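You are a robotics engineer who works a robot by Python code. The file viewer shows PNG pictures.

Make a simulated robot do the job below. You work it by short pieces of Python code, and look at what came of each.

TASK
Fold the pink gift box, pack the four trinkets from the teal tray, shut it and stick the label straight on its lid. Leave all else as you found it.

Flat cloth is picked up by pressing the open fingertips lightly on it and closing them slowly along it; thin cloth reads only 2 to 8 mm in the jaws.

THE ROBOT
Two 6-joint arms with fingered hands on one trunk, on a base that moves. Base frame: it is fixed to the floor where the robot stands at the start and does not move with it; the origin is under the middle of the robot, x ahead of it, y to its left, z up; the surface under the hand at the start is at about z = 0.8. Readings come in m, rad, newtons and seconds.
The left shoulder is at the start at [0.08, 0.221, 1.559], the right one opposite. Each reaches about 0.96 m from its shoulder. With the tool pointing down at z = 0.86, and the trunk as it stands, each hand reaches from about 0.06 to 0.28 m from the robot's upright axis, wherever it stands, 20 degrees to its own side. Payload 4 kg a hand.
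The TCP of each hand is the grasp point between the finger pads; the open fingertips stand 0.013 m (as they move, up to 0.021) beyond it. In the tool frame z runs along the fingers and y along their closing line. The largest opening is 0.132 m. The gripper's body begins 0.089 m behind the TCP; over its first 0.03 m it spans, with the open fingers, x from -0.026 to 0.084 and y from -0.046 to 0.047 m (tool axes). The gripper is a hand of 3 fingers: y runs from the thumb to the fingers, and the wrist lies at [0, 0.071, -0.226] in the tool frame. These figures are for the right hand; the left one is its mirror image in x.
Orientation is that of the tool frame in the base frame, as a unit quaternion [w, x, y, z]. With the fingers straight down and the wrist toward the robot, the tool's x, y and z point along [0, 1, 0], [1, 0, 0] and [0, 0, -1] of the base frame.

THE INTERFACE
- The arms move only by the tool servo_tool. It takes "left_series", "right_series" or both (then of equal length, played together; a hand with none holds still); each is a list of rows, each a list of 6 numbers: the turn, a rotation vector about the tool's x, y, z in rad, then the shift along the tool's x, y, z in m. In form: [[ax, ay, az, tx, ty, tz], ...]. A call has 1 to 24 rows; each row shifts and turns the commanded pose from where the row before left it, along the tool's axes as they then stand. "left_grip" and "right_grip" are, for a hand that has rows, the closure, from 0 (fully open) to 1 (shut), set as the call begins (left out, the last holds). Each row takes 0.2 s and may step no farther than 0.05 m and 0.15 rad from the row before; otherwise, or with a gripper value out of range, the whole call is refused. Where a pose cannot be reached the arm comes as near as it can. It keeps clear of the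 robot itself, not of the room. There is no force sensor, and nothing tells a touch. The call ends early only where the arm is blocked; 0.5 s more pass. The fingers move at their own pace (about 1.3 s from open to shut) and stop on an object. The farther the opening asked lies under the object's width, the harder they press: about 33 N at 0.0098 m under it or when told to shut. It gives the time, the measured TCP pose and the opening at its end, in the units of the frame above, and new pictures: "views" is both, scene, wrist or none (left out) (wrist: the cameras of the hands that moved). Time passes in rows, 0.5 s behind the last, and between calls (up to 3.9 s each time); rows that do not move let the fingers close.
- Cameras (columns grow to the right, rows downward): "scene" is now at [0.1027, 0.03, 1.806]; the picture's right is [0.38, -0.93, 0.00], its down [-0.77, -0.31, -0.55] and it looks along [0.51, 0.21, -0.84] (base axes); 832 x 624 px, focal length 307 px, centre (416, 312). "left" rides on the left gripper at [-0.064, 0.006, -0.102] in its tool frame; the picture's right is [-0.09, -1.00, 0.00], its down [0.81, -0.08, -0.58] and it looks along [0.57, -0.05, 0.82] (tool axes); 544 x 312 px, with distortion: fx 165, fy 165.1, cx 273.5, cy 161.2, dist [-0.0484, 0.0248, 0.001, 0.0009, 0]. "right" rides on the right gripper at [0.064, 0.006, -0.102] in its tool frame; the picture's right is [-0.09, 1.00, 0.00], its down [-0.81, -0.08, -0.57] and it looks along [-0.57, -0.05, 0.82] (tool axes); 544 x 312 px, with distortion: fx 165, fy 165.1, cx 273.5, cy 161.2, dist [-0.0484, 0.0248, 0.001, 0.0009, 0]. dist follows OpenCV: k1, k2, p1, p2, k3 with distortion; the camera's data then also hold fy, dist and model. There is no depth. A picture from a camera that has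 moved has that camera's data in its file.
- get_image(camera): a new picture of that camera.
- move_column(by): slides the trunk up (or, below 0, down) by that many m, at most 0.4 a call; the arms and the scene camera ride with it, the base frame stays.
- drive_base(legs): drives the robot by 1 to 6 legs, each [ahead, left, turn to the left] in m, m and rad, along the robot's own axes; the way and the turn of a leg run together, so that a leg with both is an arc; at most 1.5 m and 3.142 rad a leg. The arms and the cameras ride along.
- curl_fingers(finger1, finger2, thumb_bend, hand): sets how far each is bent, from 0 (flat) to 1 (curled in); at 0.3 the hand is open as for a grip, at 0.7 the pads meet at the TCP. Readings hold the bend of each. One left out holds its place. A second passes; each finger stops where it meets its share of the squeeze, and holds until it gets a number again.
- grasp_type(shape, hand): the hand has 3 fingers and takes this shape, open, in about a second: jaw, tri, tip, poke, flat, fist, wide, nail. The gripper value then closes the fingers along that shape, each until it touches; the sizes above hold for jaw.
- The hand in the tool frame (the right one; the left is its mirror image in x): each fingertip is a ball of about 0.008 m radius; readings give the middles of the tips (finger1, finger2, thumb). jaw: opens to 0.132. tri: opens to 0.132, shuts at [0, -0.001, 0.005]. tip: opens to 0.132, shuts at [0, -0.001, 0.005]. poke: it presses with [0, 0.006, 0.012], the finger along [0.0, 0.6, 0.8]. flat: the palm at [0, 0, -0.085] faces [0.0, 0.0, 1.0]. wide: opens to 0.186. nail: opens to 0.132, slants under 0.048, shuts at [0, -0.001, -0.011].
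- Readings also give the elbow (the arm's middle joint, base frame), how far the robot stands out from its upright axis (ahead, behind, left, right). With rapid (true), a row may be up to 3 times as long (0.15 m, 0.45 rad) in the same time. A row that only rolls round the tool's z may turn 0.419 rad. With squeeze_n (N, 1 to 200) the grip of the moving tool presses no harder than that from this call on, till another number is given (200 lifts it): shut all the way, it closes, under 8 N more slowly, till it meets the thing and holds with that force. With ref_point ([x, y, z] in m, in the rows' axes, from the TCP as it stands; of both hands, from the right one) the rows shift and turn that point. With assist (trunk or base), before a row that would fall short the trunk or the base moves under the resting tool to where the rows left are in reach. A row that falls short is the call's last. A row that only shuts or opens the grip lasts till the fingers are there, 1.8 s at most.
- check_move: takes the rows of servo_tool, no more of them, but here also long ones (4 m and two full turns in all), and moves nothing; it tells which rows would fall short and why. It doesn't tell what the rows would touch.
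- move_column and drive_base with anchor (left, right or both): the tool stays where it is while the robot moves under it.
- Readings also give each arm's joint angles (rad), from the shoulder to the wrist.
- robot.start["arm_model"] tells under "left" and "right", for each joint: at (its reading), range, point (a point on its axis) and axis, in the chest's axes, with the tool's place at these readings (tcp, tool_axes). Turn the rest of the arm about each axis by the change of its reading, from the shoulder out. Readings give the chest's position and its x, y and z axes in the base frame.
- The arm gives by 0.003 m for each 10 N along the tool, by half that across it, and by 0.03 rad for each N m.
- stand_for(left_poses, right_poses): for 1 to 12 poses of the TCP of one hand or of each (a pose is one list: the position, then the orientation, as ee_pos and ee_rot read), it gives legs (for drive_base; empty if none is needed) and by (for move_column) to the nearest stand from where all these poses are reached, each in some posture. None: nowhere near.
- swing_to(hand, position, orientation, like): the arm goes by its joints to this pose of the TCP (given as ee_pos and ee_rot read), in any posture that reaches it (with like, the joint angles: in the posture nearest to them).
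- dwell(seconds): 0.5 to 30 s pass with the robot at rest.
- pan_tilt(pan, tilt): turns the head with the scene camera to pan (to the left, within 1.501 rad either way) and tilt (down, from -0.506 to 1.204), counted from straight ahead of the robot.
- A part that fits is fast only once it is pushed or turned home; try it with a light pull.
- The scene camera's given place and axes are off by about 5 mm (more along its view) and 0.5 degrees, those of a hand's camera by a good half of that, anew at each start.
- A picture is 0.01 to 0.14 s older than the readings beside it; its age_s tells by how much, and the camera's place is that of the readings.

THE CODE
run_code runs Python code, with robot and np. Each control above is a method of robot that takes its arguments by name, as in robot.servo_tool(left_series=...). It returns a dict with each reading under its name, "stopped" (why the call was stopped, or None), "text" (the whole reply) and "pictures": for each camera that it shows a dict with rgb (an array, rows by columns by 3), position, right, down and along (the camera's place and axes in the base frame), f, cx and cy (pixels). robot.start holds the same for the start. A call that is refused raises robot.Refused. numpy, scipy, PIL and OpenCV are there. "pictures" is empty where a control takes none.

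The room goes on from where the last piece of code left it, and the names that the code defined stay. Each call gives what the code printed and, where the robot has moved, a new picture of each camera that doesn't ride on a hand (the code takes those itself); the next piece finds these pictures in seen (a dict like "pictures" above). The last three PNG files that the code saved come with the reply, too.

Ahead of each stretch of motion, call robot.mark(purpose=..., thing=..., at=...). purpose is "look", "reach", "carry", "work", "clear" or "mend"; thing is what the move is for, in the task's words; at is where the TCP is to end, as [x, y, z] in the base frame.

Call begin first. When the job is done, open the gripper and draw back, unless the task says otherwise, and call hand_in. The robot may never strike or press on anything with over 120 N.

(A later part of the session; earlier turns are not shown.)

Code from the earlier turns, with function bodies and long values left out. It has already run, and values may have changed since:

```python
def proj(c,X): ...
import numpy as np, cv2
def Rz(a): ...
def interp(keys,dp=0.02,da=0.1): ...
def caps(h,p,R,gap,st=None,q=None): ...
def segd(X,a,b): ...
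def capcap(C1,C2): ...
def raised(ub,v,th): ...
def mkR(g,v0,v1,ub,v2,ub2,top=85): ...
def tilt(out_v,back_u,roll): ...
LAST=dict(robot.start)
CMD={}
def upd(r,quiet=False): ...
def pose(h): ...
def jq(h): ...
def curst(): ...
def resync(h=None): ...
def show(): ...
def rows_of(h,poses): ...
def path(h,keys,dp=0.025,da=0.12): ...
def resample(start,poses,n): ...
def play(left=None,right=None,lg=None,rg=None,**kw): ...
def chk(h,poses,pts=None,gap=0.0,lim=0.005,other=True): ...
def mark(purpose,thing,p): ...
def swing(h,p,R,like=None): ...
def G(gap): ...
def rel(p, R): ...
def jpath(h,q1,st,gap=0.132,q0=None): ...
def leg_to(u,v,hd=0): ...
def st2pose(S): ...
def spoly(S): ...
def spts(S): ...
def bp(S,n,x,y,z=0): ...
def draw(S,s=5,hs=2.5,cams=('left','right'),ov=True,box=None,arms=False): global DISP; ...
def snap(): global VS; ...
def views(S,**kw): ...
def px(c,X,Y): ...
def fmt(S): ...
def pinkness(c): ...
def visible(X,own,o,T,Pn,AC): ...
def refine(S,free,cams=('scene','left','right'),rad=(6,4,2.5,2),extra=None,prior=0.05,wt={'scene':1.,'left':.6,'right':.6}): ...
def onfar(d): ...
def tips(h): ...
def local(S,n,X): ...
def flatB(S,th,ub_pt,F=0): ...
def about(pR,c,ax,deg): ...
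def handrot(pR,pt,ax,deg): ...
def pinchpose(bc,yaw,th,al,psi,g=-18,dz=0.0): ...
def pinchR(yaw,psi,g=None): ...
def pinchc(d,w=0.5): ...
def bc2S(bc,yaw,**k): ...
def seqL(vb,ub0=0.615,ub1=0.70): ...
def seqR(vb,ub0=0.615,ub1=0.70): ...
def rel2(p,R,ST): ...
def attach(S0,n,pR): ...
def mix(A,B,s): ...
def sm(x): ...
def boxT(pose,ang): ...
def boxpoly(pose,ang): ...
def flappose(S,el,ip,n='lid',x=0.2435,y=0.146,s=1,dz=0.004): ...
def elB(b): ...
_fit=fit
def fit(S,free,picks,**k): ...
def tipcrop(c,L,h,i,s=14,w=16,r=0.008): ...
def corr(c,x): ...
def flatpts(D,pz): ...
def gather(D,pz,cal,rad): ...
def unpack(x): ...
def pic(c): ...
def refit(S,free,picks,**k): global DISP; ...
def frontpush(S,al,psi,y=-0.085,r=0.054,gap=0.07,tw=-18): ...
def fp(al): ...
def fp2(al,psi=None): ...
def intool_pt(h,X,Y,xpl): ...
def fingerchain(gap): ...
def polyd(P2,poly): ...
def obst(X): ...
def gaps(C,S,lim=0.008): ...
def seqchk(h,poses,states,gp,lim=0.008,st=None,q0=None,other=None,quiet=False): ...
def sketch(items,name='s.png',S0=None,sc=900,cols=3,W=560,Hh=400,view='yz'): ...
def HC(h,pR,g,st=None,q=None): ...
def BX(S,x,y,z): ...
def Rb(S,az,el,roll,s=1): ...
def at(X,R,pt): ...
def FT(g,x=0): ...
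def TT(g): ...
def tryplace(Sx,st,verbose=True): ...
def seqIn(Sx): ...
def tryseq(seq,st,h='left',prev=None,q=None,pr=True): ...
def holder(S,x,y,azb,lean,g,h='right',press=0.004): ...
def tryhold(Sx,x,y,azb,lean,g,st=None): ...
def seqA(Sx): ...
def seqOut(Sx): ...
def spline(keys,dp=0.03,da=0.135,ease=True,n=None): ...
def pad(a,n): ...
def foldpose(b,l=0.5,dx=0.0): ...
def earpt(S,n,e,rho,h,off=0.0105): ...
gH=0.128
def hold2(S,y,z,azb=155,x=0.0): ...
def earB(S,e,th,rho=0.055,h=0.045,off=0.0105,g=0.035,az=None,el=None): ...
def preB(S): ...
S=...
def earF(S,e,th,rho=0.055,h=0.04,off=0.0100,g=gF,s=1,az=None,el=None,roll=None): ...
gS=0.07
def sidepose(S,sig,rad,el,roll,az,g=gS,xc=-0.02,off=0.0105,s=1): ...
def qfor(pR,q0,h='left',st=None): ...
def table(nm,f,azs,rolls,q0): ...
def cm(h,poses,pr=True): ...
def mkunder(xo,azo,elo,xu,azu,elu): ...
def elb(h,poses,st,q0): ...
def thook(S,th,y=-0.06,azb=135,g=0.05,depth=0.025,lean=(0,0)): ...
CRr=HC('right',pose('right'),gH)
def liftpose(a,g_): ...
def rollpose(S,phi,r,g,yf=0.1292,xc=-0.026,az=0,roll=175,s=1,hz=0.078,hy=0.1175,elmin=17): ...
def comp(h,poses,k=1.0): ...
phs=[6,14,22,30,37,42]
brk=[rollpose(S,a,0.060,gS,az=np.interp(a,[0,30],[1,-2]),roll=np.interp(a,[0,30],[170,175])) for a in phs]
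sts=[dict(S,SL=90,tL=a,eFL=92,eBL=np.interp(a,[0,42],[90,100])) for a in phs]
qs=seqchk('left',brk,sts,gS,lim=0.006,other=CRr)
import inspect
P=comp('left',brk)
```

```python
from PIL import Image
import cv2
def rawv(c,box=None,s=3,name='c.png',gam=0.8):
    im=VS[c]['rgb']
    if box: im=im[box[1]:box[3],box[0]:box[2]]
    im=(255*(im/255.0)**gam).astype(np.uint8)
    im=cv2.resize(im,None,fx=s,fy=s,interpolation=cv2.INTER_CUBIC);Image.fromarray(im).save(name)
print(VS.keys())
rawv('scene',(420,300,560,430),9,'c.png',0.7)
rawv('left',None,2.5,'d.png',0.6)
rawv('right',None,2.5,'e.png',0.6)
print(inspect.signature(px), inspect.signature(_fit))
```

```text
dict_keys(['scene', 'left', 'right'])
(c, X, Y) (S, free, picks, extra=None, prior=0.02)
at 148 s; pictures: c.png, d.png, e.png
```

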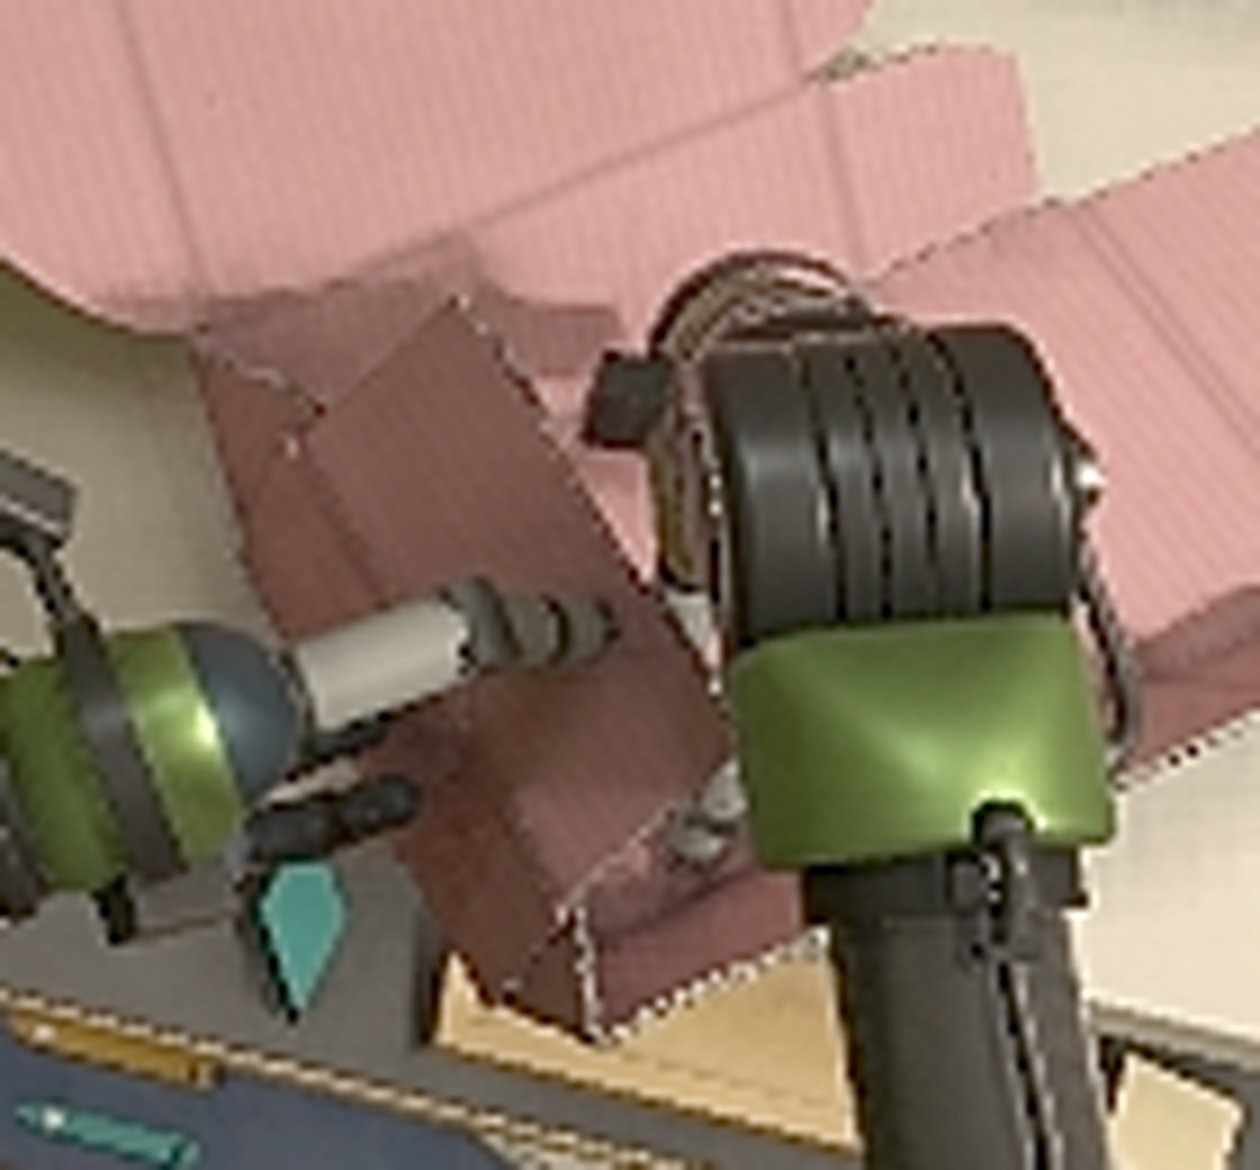

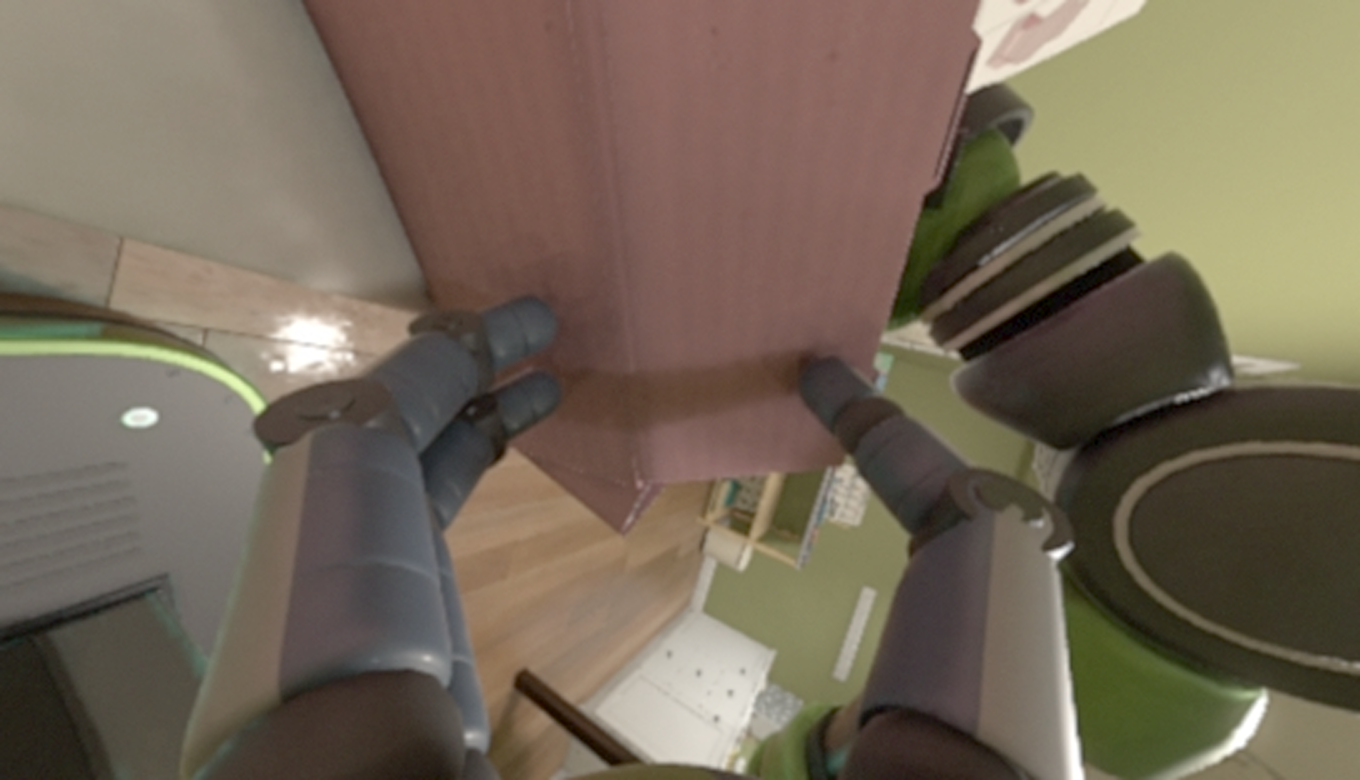

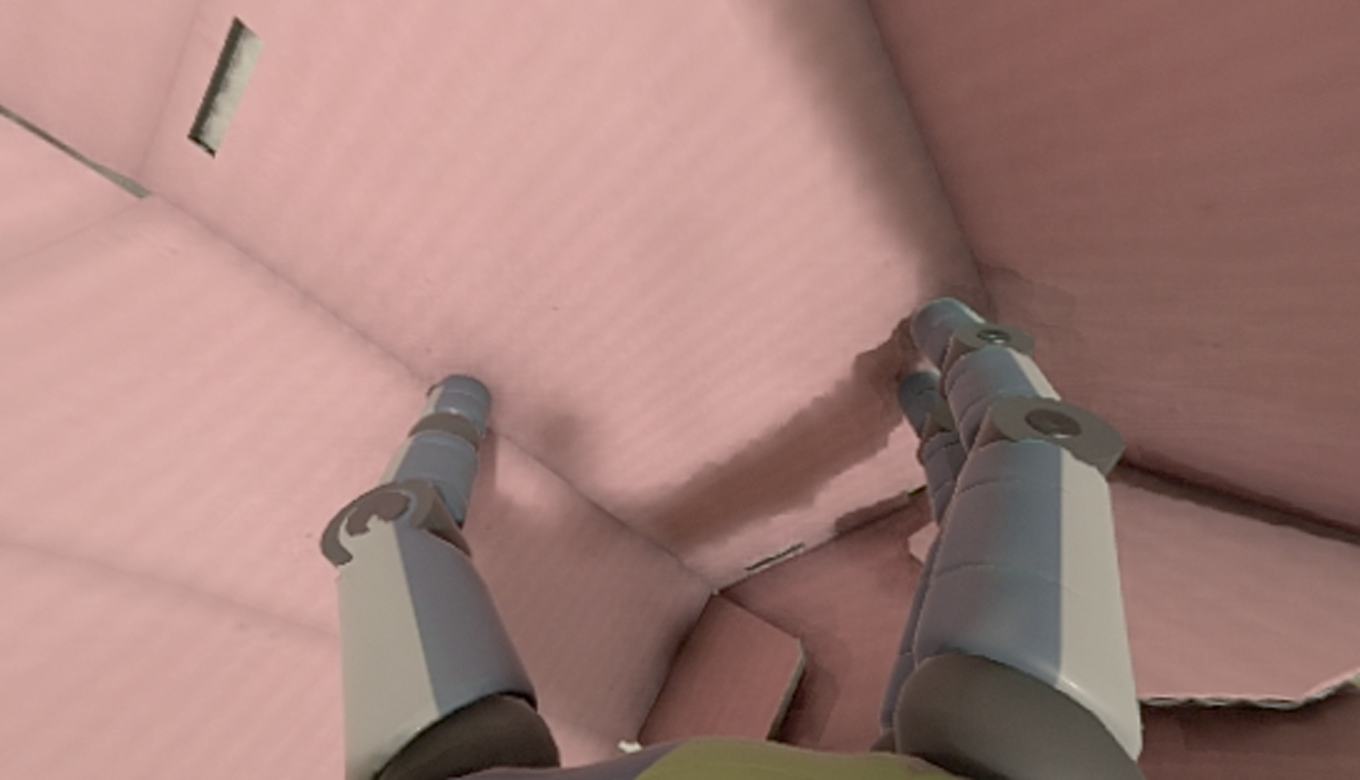

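```python
from scipy.optimize import least_squares
c=VS['scene'];print({k:(np.round(v,3) if k!='rgb' else None) for k,v in c.items() if k in('position','right','down','along','f')})
print(proj(VS['scene'],bp(S,'SL',0.0752,0.1187)), px('scene',365,793))
def fit2(S,free,picks,prior=0.02,pr=True):
    """picks: (cam,panel,(x,y[,z]) or ('e',(x,y),(x,y)),u,v) in raw pixels"""
    sc=[0.001 if f in 'uvz' else 1. for f in free]
    def mk(x):
        d=dict(S)
        for f,s,xx in zip(free,sc,x): d[f]=S.get(f,0)+xx*s
        return d
    def res(x):
        d=mk(x);o=[]
        for c,n,w,u,v in picks:
            cam=VS[c] if isinstance(c,str) else c
            if w[0]=='e':
                a=np.array(bp(d,n,*w[1]));b=np.array(bp(d,n,*w[2]));Q=proj(cam,a+(b-a)*np.linspace(-0.1,1.1,121)[:,None])
                D=Q-np.array([u,v]);i=min(np.argmin((D**2).sum(1)),119);t=Q[i+1]-Q[i];t/=np.linalg.norm(t)+1e-9
                o.append(D[i][0]*t[1]-D[i][1]*t[0])
            else: o+=list(proj(cam,bp(d,n,*w))-np.array([u,v]))
        return np.r_[o,prior*x]
    r=least_squares(res,np.zeros(len(free)),diff_step=None,x_scale=1.0);d=mk(r.x)
    if pr: print({f:round(float(d[f]),4) for f in free},'res',np.round(r.fun[:-len(free)],1))
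    return d
cs=lambda X,Y,o=(420,300),s=9:(o[0]+(X+.5)/s-.5,o[1]+(Y+.5)/s-.5)
cw=lambda X,Y,s=2.5:((X+.5)/s-.5,(Y+.5)/s-.5)
pk=[('scene','SL',(0.0752,0.1937),*cs(292,442)),('scene','SL',(-0.0752,0.1937),*cs(570,908)),('scene','IL',(0.0722,0.2747),*cs(458,297)),
('left','SL',(-0.0752,0.1937,-0.002),*cw(636,487)),('left','IL',('e',(-0.0722,0.2747,-0.002),(0.0722,0.2747,-0.002)),*cw(905,270)),('left','IL',('e',(-0.0722,0.2007,-0.002),(-0.0722,0.2747,-0.002)),*cw(780,472)),
('left','IL',('e',(-0.0722,0.2007,-0.002),(0.0722,0.2007,-0.002)),*cw(625,200)),('left','SL',('e',(-0.0722,0.1937,-0.002),(0.0722,0.1937,-0.002)),*cw(600,200)),
('right','eBL',(0.0802,0.1881),*cw(800,640)),('scene','F',(-0.1527,0.1151),*cs(598,1045)),('left','F',(-0.1527,0.1151),*cw(624,532))]
S2=fit2(dict(S,tL=10,IL=10,SL=100,eBL=110),['SL','tL','IL','eBL','F'],pk)
views(S2)
```

```text
{'position': array([0.27 , 0.455, 1.616]), 'right': array([ 0.233, -0.972, -0.002]), 'down': array([-0.821, -0.196, -0.536]), 'along': array([ 0.52 ,  0.126, -0.845]), 'f': np.float64(306.7)}
[446.1566 360.9802] [446.6 360.2]
{'SL': 98.8145, 'tL': -2.7413, 'IL': 28.34, 'eBL': 108.1318, 'F': 66.4724} res [ 0.3 -0.5 -2.  -0.4  0.3 -1.5  0.1 -1.3  0.6 -1.2 -0.6  0.6 -2.4  3.6 -1.5 -1.3  0.6  2.6]
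at 148 s; pictures: a.png, b.png
```

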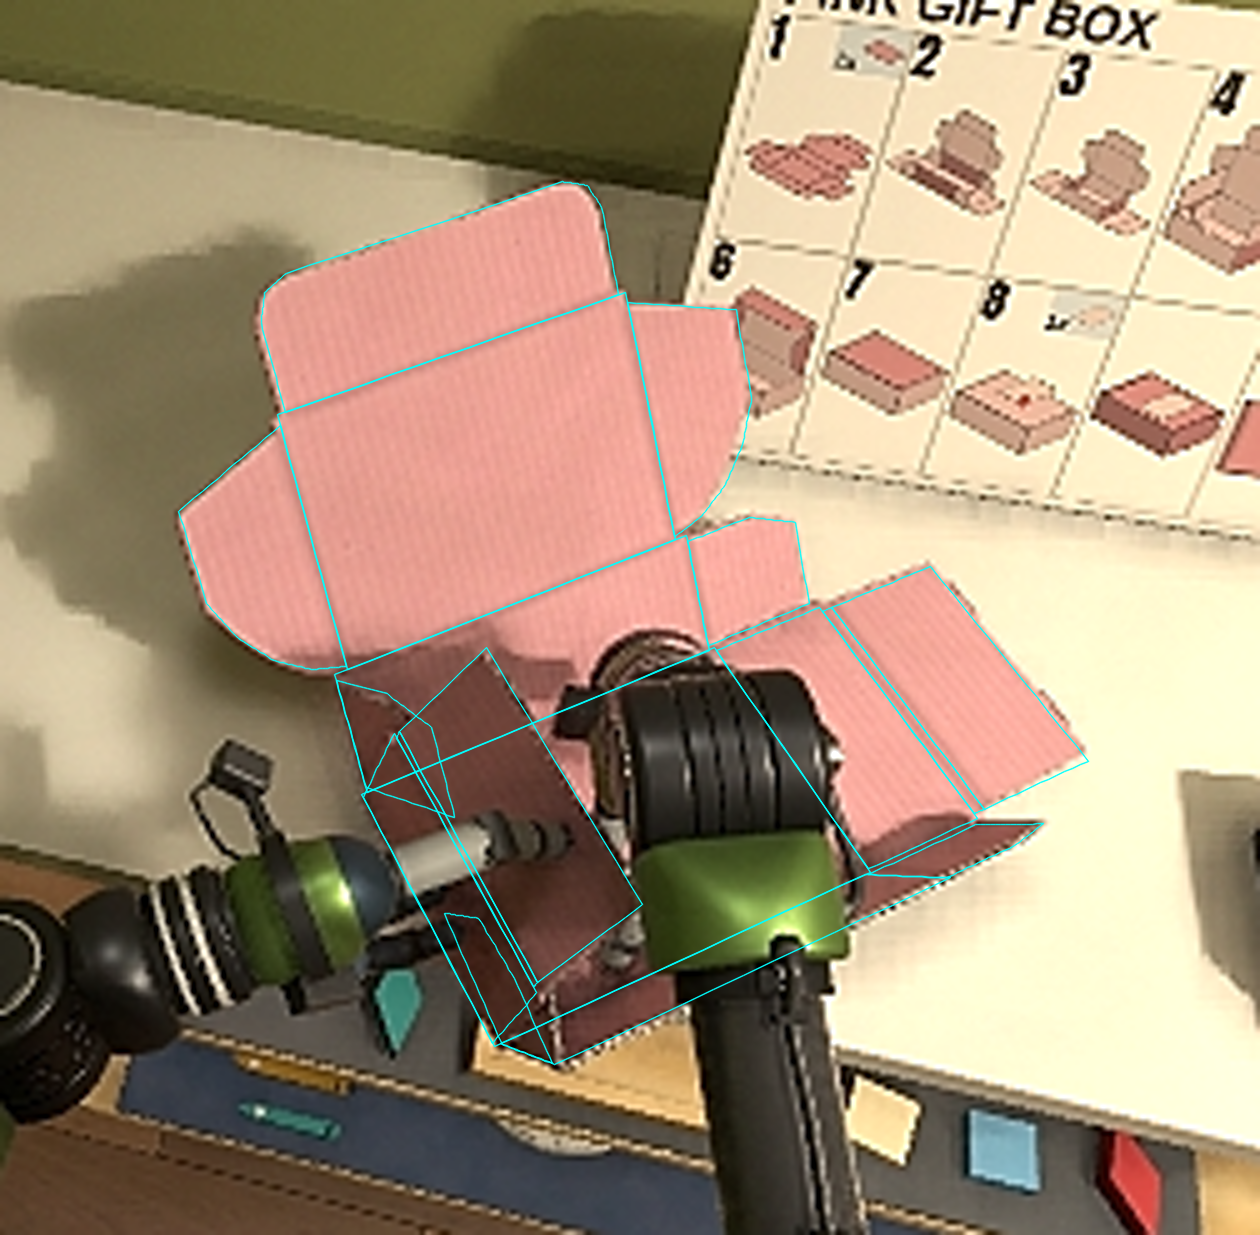

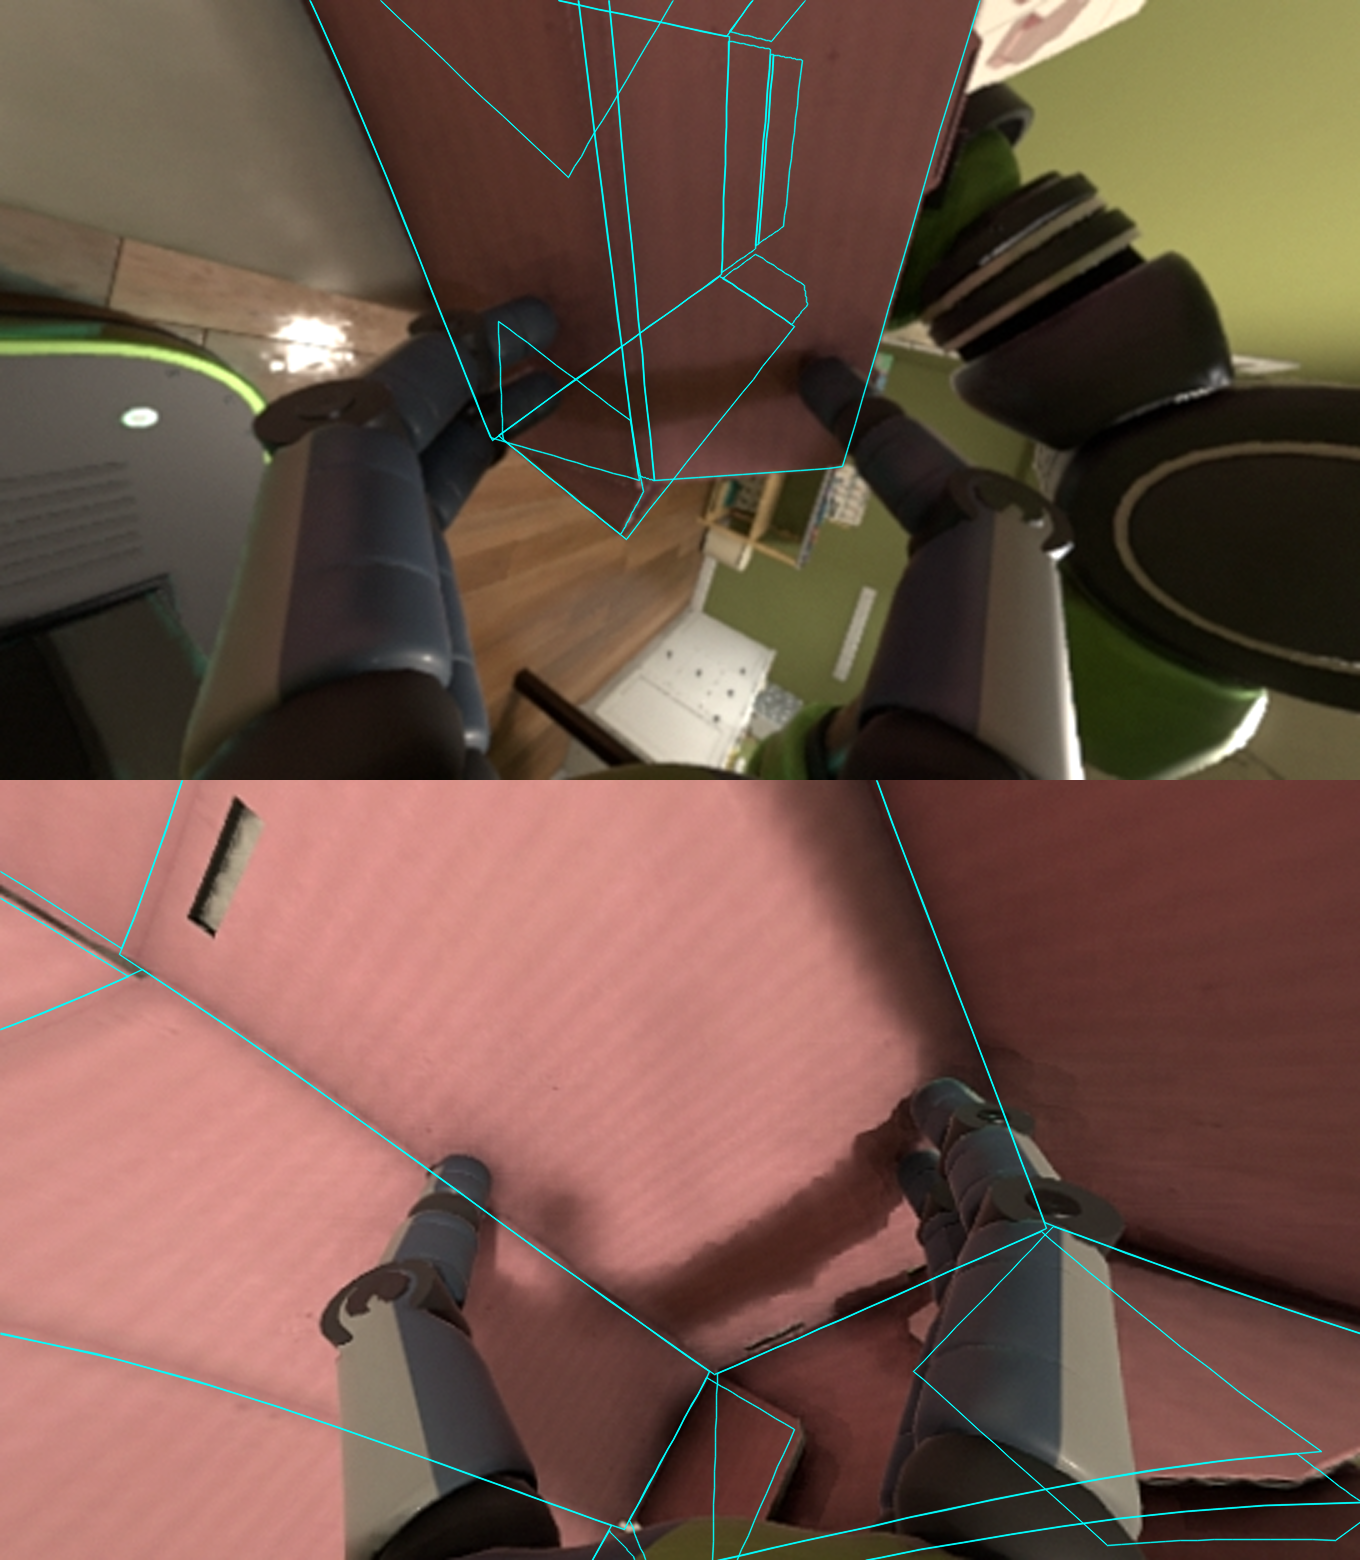

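```python
S=dict(S2,tL=0,IL=26,eFL=98,F=67.5)
pR=CMD['right'];print(local(S,pR[0]) if True else '')
print(gaps(HC('right',pose('right'),0.128),S,0.03))
def bx(S,p): return Rz(S['yaw']).T@(np.array(p)-np.array([S['u'],S['v'],S['z']]))
print(bx(S,pR[0]), np.degrees(np.arctan2(*(Rz(S['yaw']).T@pR[1][:,1])[[1,0]])))
print('left tips',[np.round(bx(S,pose('left')[0]+pose('left')[1]@np.array(t)),4) for t in LAST['left_fingertips']])
for th in (47.5,60,75,88):
    for azb in (135,150):
        P=thook(S,th,-0.05,azb,0.05,0.025);print(th,azb,np.round(bx(S,P[0]),3),np.round(P[0],3))
        seqchk('right',[P],[dict(S,B=th)],[0.05],0.012)
```

```text
Traceback (most recent call last):
  File "code114", line 2, in <module>
    pR=CMD['right'];print(local(S,pR[0]) if True else '')
                          ~~~~~^^^^^^^^^
TypeError: local() missing 1 required positional argument: 'X'
at 148 s; pictures: none, as the robot has not moved
```

```python
pR=CMD['right']
print(gaps(HC('right',pose('right'),0.128),S,0.03))
def bx(S,p): return Rz(S['yaw']).T@(np.array(p)-np.array([S['u'],S['v'],S['z']]))
print(bx(S,pR[0]), np.degrees(np.arctan2(*(Rz(S['yaw']).T@pR[1][:,1])[[1,0]])))
print('left tips',[np.round(bx(S,pose('left')[0]+pose('left')[1]@np.array(t)),4) for t in LAST['left_fingertips']])
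for th in (47.5,60,75,88):
    for azb in (135,150):
        P=thook(S,th,-0.05,azb,0.05,0.025);print(th,azb,np.round(bx(S,P[0]),3),np.round(P[0],3))
        seqchk('right',[P],[dict(S,B=th)],[0.05],0.012)
print(HC('right',(np.zeros(3),np.eye(3)),0.05))
```

```text
{('f11', 'base'): np.float64(0.022604658648160365), ('f11', 'F'): np.float64(0.016076749574559006), ('f11', 'table'): np.float64(0.024604658648160367), ('f12', 'base'): np.float64(-0.0015345940511856046), ('f12', 'F'): np.float64(0.009147883850607219), ('f12', 'table'): np.float64(0.0004654059488143972), ('f21', 'base'): np.float64(0.022770549244792333), ('f21', 'F'): np.float64(0.0283233691120872), ('f21', 'table'): np.float64(0.024770549244792335), ('f22', 'base'): np.float64(-0.0013687034545536367), ('f22', 'F'): np.float64(0.0218160379986694), ('f22', 'table'): np.float64(0.0006312965454463651), ('th1', 'base'): np.float64(0.02238404990794913), ('th1', 'B'): np.float64(0.019575055812070197), ('th1', 'table'): np.float64(0.02438404990794913), ('th2', 'base'): np.float64(-0.001748091167806269), ('th2', 'B'): np.float64(0.005185649536383213), ('th2', 'table'): np.float64(0.00025190883219373267), ('palm', 'IL'): np.float64(0.021715151085995834), ('body', 'IL'): np.float64(0.014911661003495918), ('neck', 'IL'): np.float64(0.01718736032967908)}
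[0.003  0.008  0.0051] 146.42011836377878
left tips [array([-0.0045,  0.1251,  0.0568]), array([-0.0288,  0.1276,  0.0553]), array([-0.025 ,  0.0843,  0.1326])]
47.5 135 [ 0.243 -0.026  0.197] [0.852 0.44  1.   ]
right 1 rows; ikerr 0.0000 margin [1.68 1.62 0.96 2.51 0.47 0.32] max step 0.00 other (9,) q end [-0.19  0.54  1.61 -0.35 -1.54 -2.68]
    ('f22', 'T') rows 0-0 min 9.8 mm at 0
    ('th1', 'T') rows 0-0 min -9.5 mm at 0
    ('th2', 'T') rows 0-0 min -8.0 mm at 0
47.5 150 [ 0.238 -0.033  0.197] [0.852 0.431 1.   ]
right 1 rows; ikerr 0.0000 margin [1.73 1.65 0.91 2.7  0.52 0.07] max step 0.00 other (9,) q end [-0.14  0.52  1.65 -0.16 -1.49 -2.93]
    ('th1', 'T') rows 0-0 min -9.5 mm at 0
    ('th2', 'T') rows 0-0 min -8.0 mm at 0
60 135 [ 0.197 -0.026  0.233] [0.815 0.412 1.036]
right 1 rows; ikerr 0.0000 margin [1.7  1.64 0.74 2.52 0.32 0.25] max step 0.00 other (9,) q end [-0.17  0.49  1.82 -0.34 -1.69 -2.75]
    ('th1', 'T') rows 0-0 min -7.2 mm at 0
    ('th2', 'T') rows 0-0 min -4.7 mm at 0
60 150 [ 0.192 -0.033  0.233] [0.815 0.403 1.036]
right 1 rows; ikerr 0.0000 margin [1.75 1.62 0.7  2.72 0.36 0.02] max step 0.00 other (9,) q end [-0.11  0.47  1.86 -0.15 -1.65 -2.98]
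    ('th1', 'T') rows 0-0 min -5.4 mm at 0
    ('th2', 'T') rows 0-0 min -3.2 mm at 0
75 135 [ 0.133 -0.026  0.263] [0.764 0.373 1.066]
right 1 rows; ikerr 0.0000 margin [1.74 1.57 0.5  2.53 0.17 0.17] max step 0.00 other (9,) q end [-0.13  0.42  2.07 -0.33 -1.84 -2.83]
    ('th1', 'T') rows 0-0 min -0.5 mm at 0
    ('th2', 'T') rows 0-0 min -0.9 mm at 0
75 150 [ 0.127 -0.033  0.263] [0.763 0.365 1.066]
right 1 rows; ikerr 0.0000 margin [ 1.8   1.55  0.47  2.74  0.2  -0.03] max step 0.00 other (9,) q end [-0.07  0.4   2.1  -0.12 -1.81 -3.03]
    ('th1', 'T') rows 0-0 min 1.3 mm at 0
    ('th2', 'T') rows 0-0 min -1.1 mm at 0
88 135 [ 0.073 -0.026  0.274] [0.716 0.337 1.077]
right 1 rows; ikerr 0.0000 margin [1.78 1.49 0.3  2.55 0.07 0.11] max step 0.00 other (9,) q end [-0.08  0.34  2.26 -0.31 -1.94 -2.9 ]
    ('th1', 'T') rows 0-0 min 5.1 mm at 0
    ('th2', 'T') rows 0-0 min -1.2 mm at 0
88 150 [ 0.067 -0.033  0.274] [0.715 0.328 1.077]
right 1 rows; ikerr 0.0000 margin [ 1.86  1.47  0.28  2.77  0.09 -0.07] max step 0.00 other (9,) q end [-0.01  0.32  2.29 -0.09 -1.92 -3.08]
    ('th1', 'T') rows 0-0 min 6.8 mm at 0
    ('th2', 'T') rows 0-0 min -1.3 mm at 0
[('f10', array([ 0.012,  0.03 , -0.095]), array([ 0.012 ,  0.0489, -0.05  ]), 0.011), ('f11', array([ 0.012 ,  0.0489, -0.05  ]), array([ 0.012 ,  0.0447, -0.018 ]), 0.0095), ('f12', array([ 0.012 ,  0.0447, -0.018 ]), array([0.012, 0.033, 0.005]), 0.008), ('f20', array([-0.012,  0.03 , -0.095]), array([-0.012 ,  0.0489, -0.05  ]), 0.011), ('f21', array([-0.012 ,  0.0489, -0.05  ]), array([-0.012 ,  0.0447, -0.018 ]), 0.0095), ('f22', array([-0.012 ,  0.0447, -0.018 ]), array([-0.012,  0.033,  0.005]), 0.008), ('th0', array([ 0.   , -0.03 , -0.095]), array([ 0.    , -0.0489, -0.05  ]), 0.011), ('th1', array([ 0.    ,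 -0.0489, -0.05  ]), array([ 0.    , -0.0447, -0.018 ]), 0.0095), ('th2', array([ 0.    , -0.0447, -0.018 ]), array([ 0.   , -0.033,  0.005]), 0.008), ('palm', array([ 0.   , -0.02 , -0.112]), array([ 0.   ,  0.02 , -0.112]), 0.027), ('body', array([ 0.   ,  0.   , -0.125]), array([ 0.   ,  0.02 , -0.165]), 0.038), ('cam', array([ 0.03 ,  0.006, -0.115]), array([ 0.068,  0.006, -0.108]), 0.019), ('neck', array([ 0.   ,  0.02 , -0.165]), array([ 0.   ,  0.071, -0.226]), 0.04), ('wrist', array([ 0.   ,  0.071, -0.226]), array([ 0.   ,  0.071, -0.226]), 0.062), ('fore', array([0.164 , 0.1216, 0.6778]), array([0.1857, 0.1394, 1.0208]), 0.048), ('elbow', array([0.1857, 0.1394, 1.0208]), array([0.1857, 0.1394, 1.0208]), 0.08), ('upper', array([0.1857, 0.1394, 1.0208]), array([0.2958, 0.2301, 1.3697]), 0.06)]
at 148 s; pictures: none, as the robot has not moved
```

```python
def mv(S,P,d,R=None): return (P[0]+Rz(S['yaw'])@np.array(d),P[1] if R is None else R)
R135=thook(S,47.5,-0.05,135,0.05,0.025)[1]
K=[CMD['right'],mv(S,CMD['right'],(0.0,-0.004,0.02)),mv(S,CMD['right'],(0.02,-0.02,0.09),mix(CMD['right'],(CMD['right'][0],R135),0.4)[1]),(BX(S,0.13,-0.02,0.215),R135)]
PR=spline(K,dp=0.04)
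PL=pad(interp(CMD['left'],mv(S,CMD['left'],(0,0.008,-0.004)),1) if False else [mv(S,CMD['left'],(0,0.008,-0.004))],len(PR))
seqchk('right',PR,[S]*len(PR),[0.128]*len(PR),0.012)
print(len(PR),len(PL))
cm('right',PR)
```

```text
Traceback (most recent call last):
  File "code116", line 3, in <module>
    K=[CMD['right'],mv(S,CMD['right'],(0.0,-0.004,0.02)),mv(S,CMD['right'],(0.02,-0.02,0.09),mix(CMD['right'],(CMD['right'][0],R135),0.4)[1]),(BX(S,0.13,-0.02,0.215),R135)]
                                                                                             ~~~^^^^^^^^^^^^^^^^^^^^^^^^^^^^^^^^^^^^^^^^^
TypeError: unhashable type: 'numpy.ndarray'
at 148 s; pictures: none, as the robot has not moved
```

```python
from scipy.spatial.transform import Rotation as Rot
def slerp(A,B,t): return A@Rot.from_rotvec(Rot.from_matrix(A.T@B).as_rotvec()*t).as_matrix()
def mixp(A,B,t): return (A[0]+(B[0]-A[0])*t,slerp(A[1],B[1],t))
def padl(P,n): return list(P)+[P[-1]]*(n-len(P))
K=[CMD['right'],mv(S,CMD['right'],(0.0,-0.004,0.02)),mv(S,CMD['right'],(0.02,-0.02,0.09),slerp(CMD['right'][1],R135,0.4)),(BX(S,0.13,-0.02,0.215),R135)]
PR=spline(K,dp=0.04)
PL=padl([mv(S,CMD['left'],(0,0.008,-0.004))],len(PR))
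seqchk('right',PR,[S]*len(PR),[0.128]*len(PR),0.012)
print(len(PR),len(PL))
cm('right',PR)
```

```text
right 8 rows; ikerr 0.0000 margin [1.73 0.91 0.37 2.53 0.28 0.11] max step 0.11 other (9,) q end [-0.14  0.32  2.04 -0.33 -1.73 -2.78]
8 8
   CM: every row is in reach
at 148 s; pictures: scene
```

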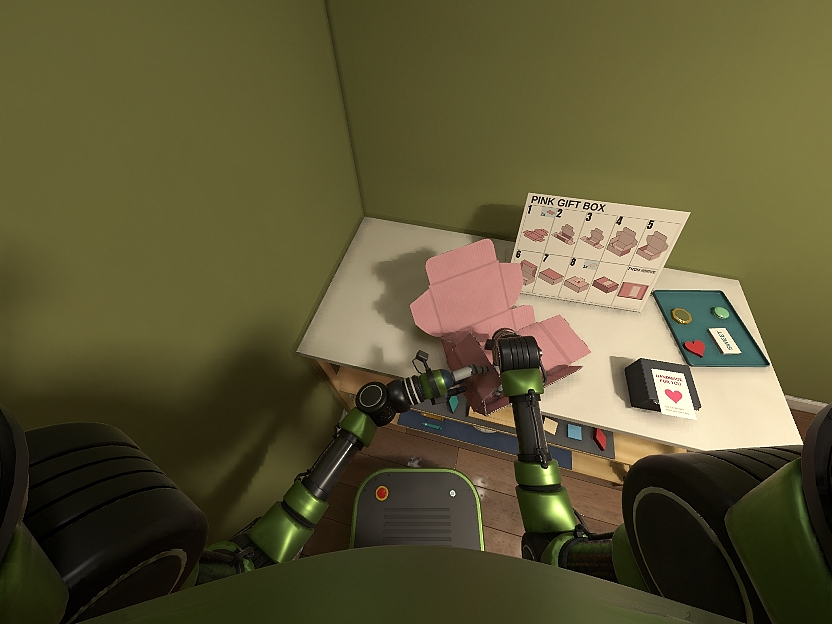

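```python
mark('reach','pink gift box: tuck flap, to stand the back wall up',PR[-1][0])
r=play(left=PL,right=PR)
snap();views(S)
```

```text
left p [0.5549 0.3945 0.8929] err mm [-1.5 -0.9 -1. ] deg [ 0.  -0.1 -0.5] gap 0.0711 q [-0.56 -0.36  1.87  1.89 -0.74  1.21]
right p [0.7614 0.3784 1.0248] err mm [3.6 1.8 6.8] deg [0.5 0.2 0.3] gap 0.129 q [-0.13  0.33  2.06 -0.31 -1.75 -2.79]
at 150 s; pictures: scene, a.png, b.png
```

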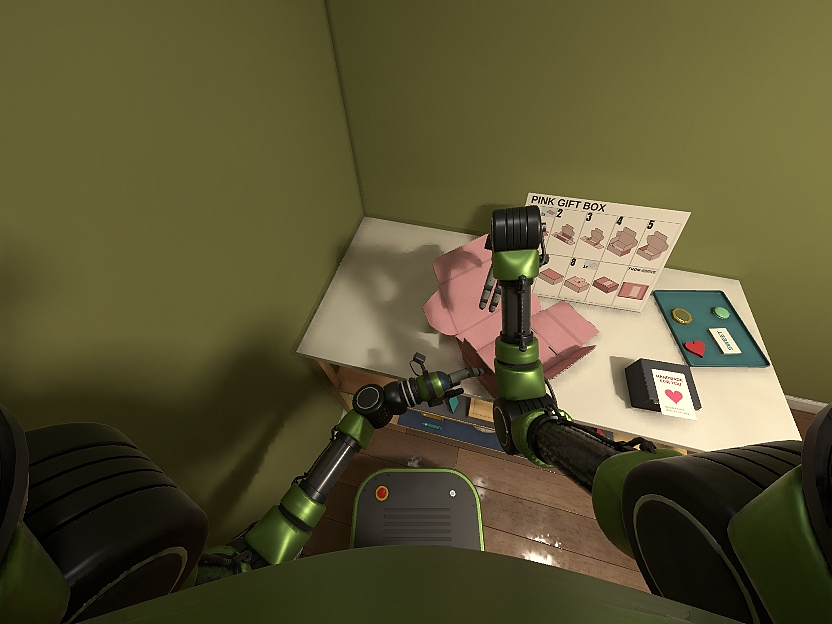

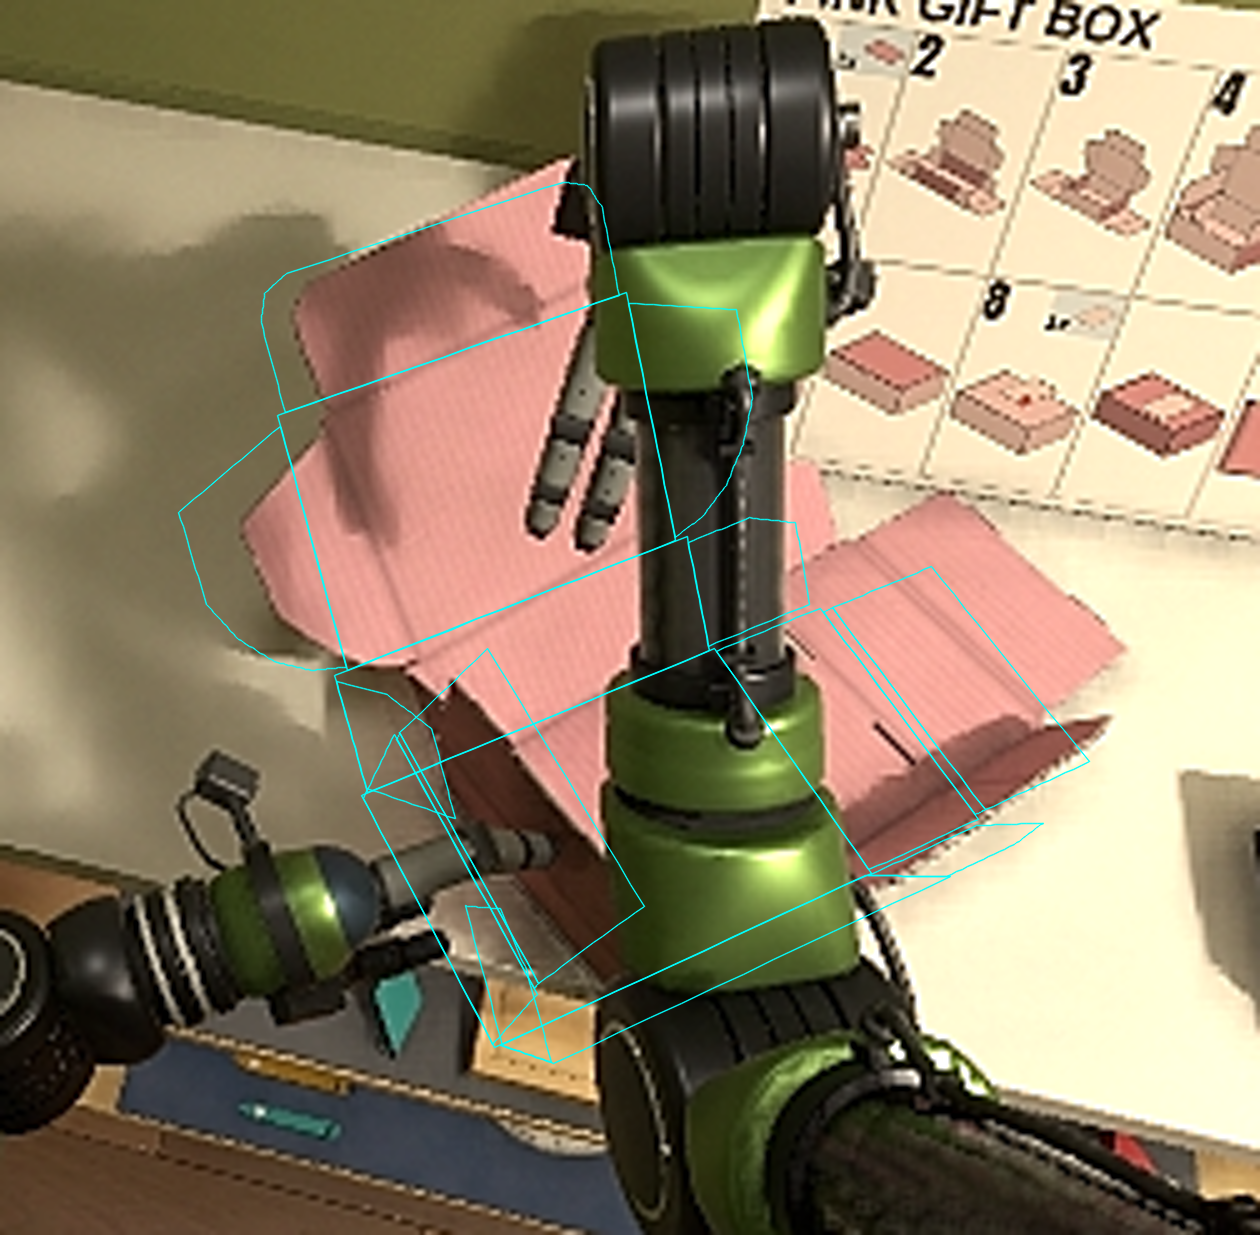

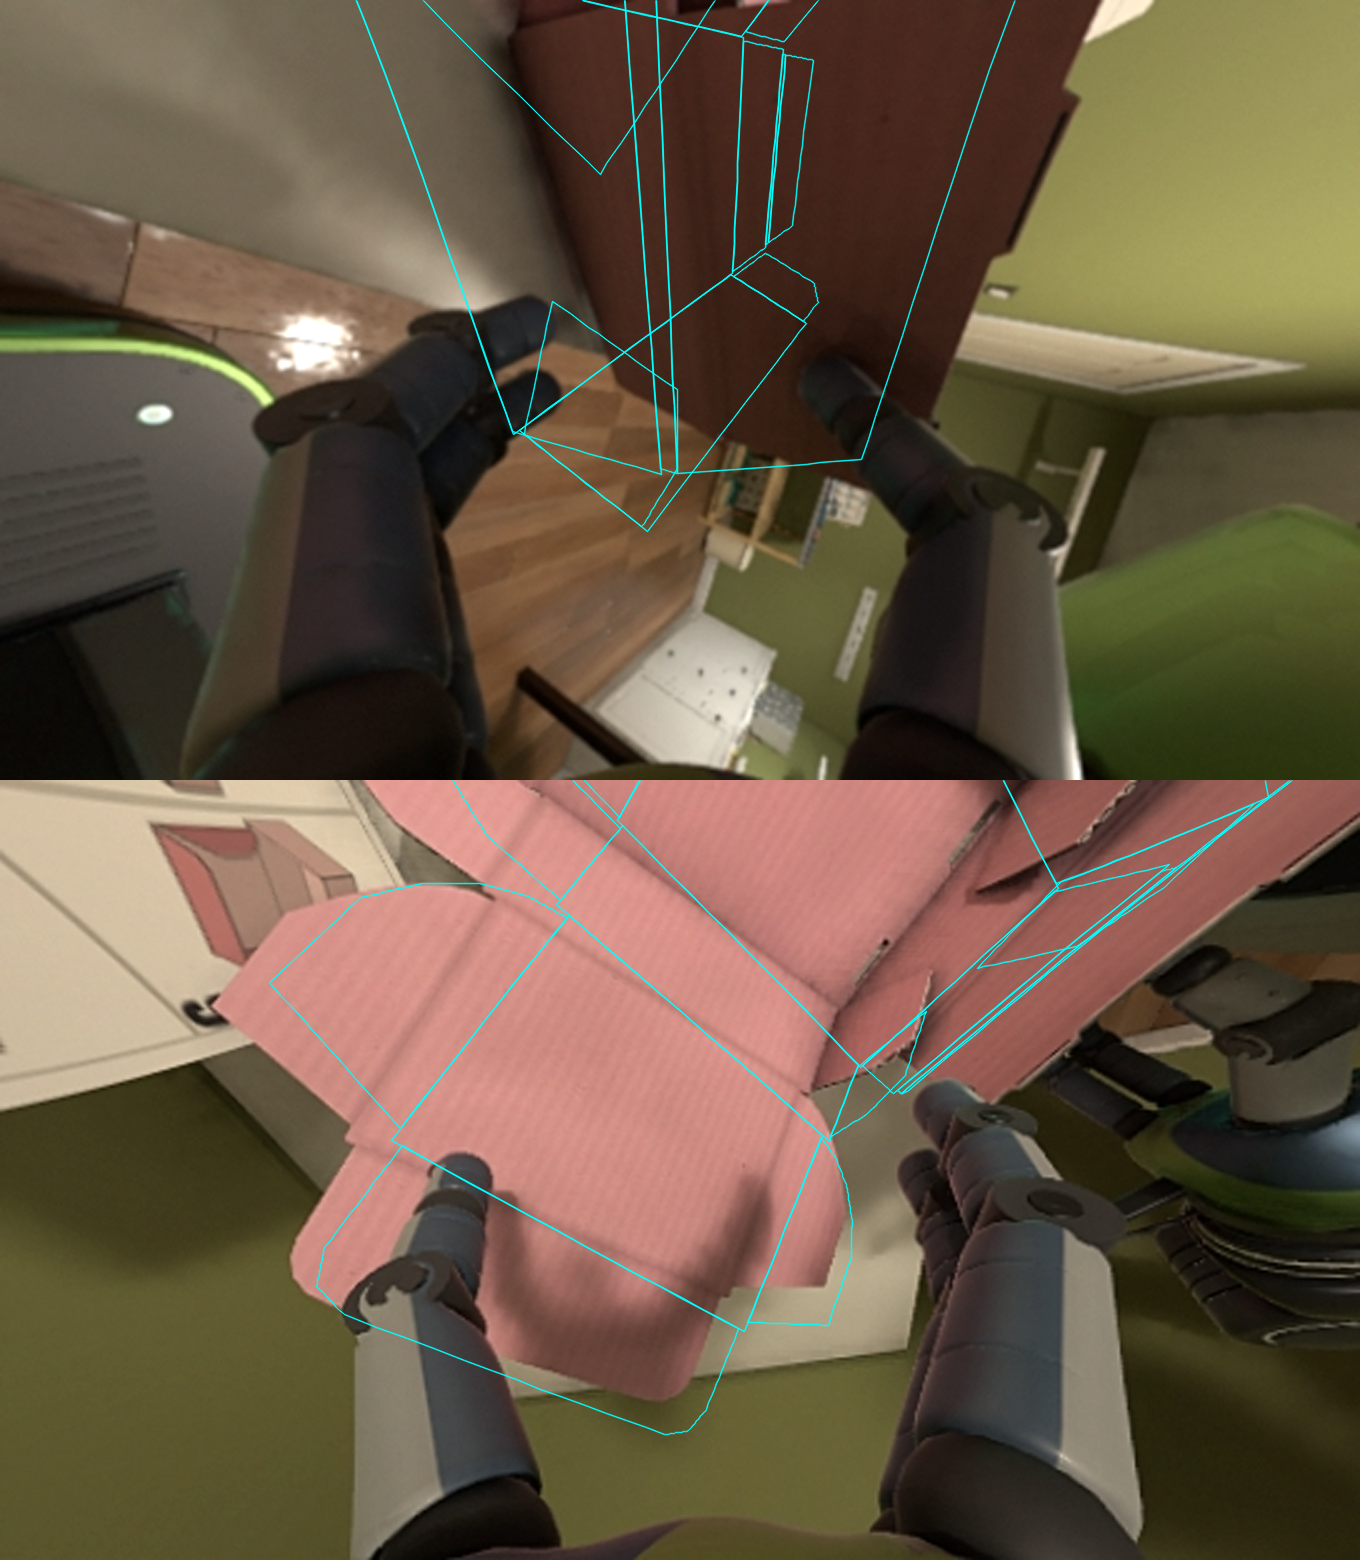

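```python
def P_(c,X,Y): return px(c,X,Y)
pk=[('scene','IR',(0.0722,-0.2747),*px('scene',948,492)),('scene','IR',(-0.0722,-0.2747),*px('scene',1127,649)),
('scene','dL',(0.2717,0.1736),*px('scene',243,528)),('scene','B',(0.1522,0.1151),*px('scene',408,663)),('scene','eFR',(-0.1357,-0.1881),*px('scene',1110,717)),
('scene','IL',(0.0722,0.2747),*px('scene',455,679)),('scene','SL',(0.0752,0.1937),*px('scene',443,698)),
('right','base',(0.0772,0.1187),*px('right',838,1006)),('right','B',(0.1522,0.1151),*px('right',809,1092)),('right','dR',(0.2717,-0.1736),*px('right',215,1007)),('right','dL',(0.2717,0.1736),*px('right',826,1286)),('right','lid',(0.3027,-0.1073),*px('right',346,1138)),
('right','IL',(0.0722,0.2747),*px('right',985,1100)),('right','eBL',(0.0802,0.1881),*px('right',932,972)),('right','eFL',(-0.0802,0.1881),*px('right',975,893)),
('left','base',(0.0772,0.1207),*px('left',512,36)),('left','IL',('e',(-0.0722,0.2747,-0.002),(0.0722,0.2747,-0.002)),*px('left',965,320)),('left','SL',('e',(-0.0722,0.2007,-0.002),(0.0722,0.2007,-0.002)),*px('left',690,150)),('left','SL',(-0.0752,0.1937,-0.002),*px('left',728,445))]
S3=fit2(dict(S,u=0.68,v=0.29,yaw=46,SL=80,IL=15),['u','v','yaw','B','F','SL','IL','eBL','eFL'],pk)
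views(S3)
```

```text
{'u': 0.6796, 'v': 0.2703, 'yaw': 45.825, 'B': 43.7634, 'F': 64.7924, 'SL': 79.0699, 'IL': 9.5021, 'eBL': 80.2165, 'eFL': 81.1858} res [-1.1 -0.5 -0.8  1.5 -1.2 -0.1 -0.4  1.5 -0.4  1.8  2.2  0.8  0.6  9.8  0.4  2.5 -1.4  1.5 -3.   2.3 -3.   0.6 -1.6  2.9 -0.5  2.2  0.8 -0.6 -0.4  0.5 -1.
  4.4  0.9 -4.7 -7.8 -2.1]
at 150 s; pictures: a.png, b.png
```

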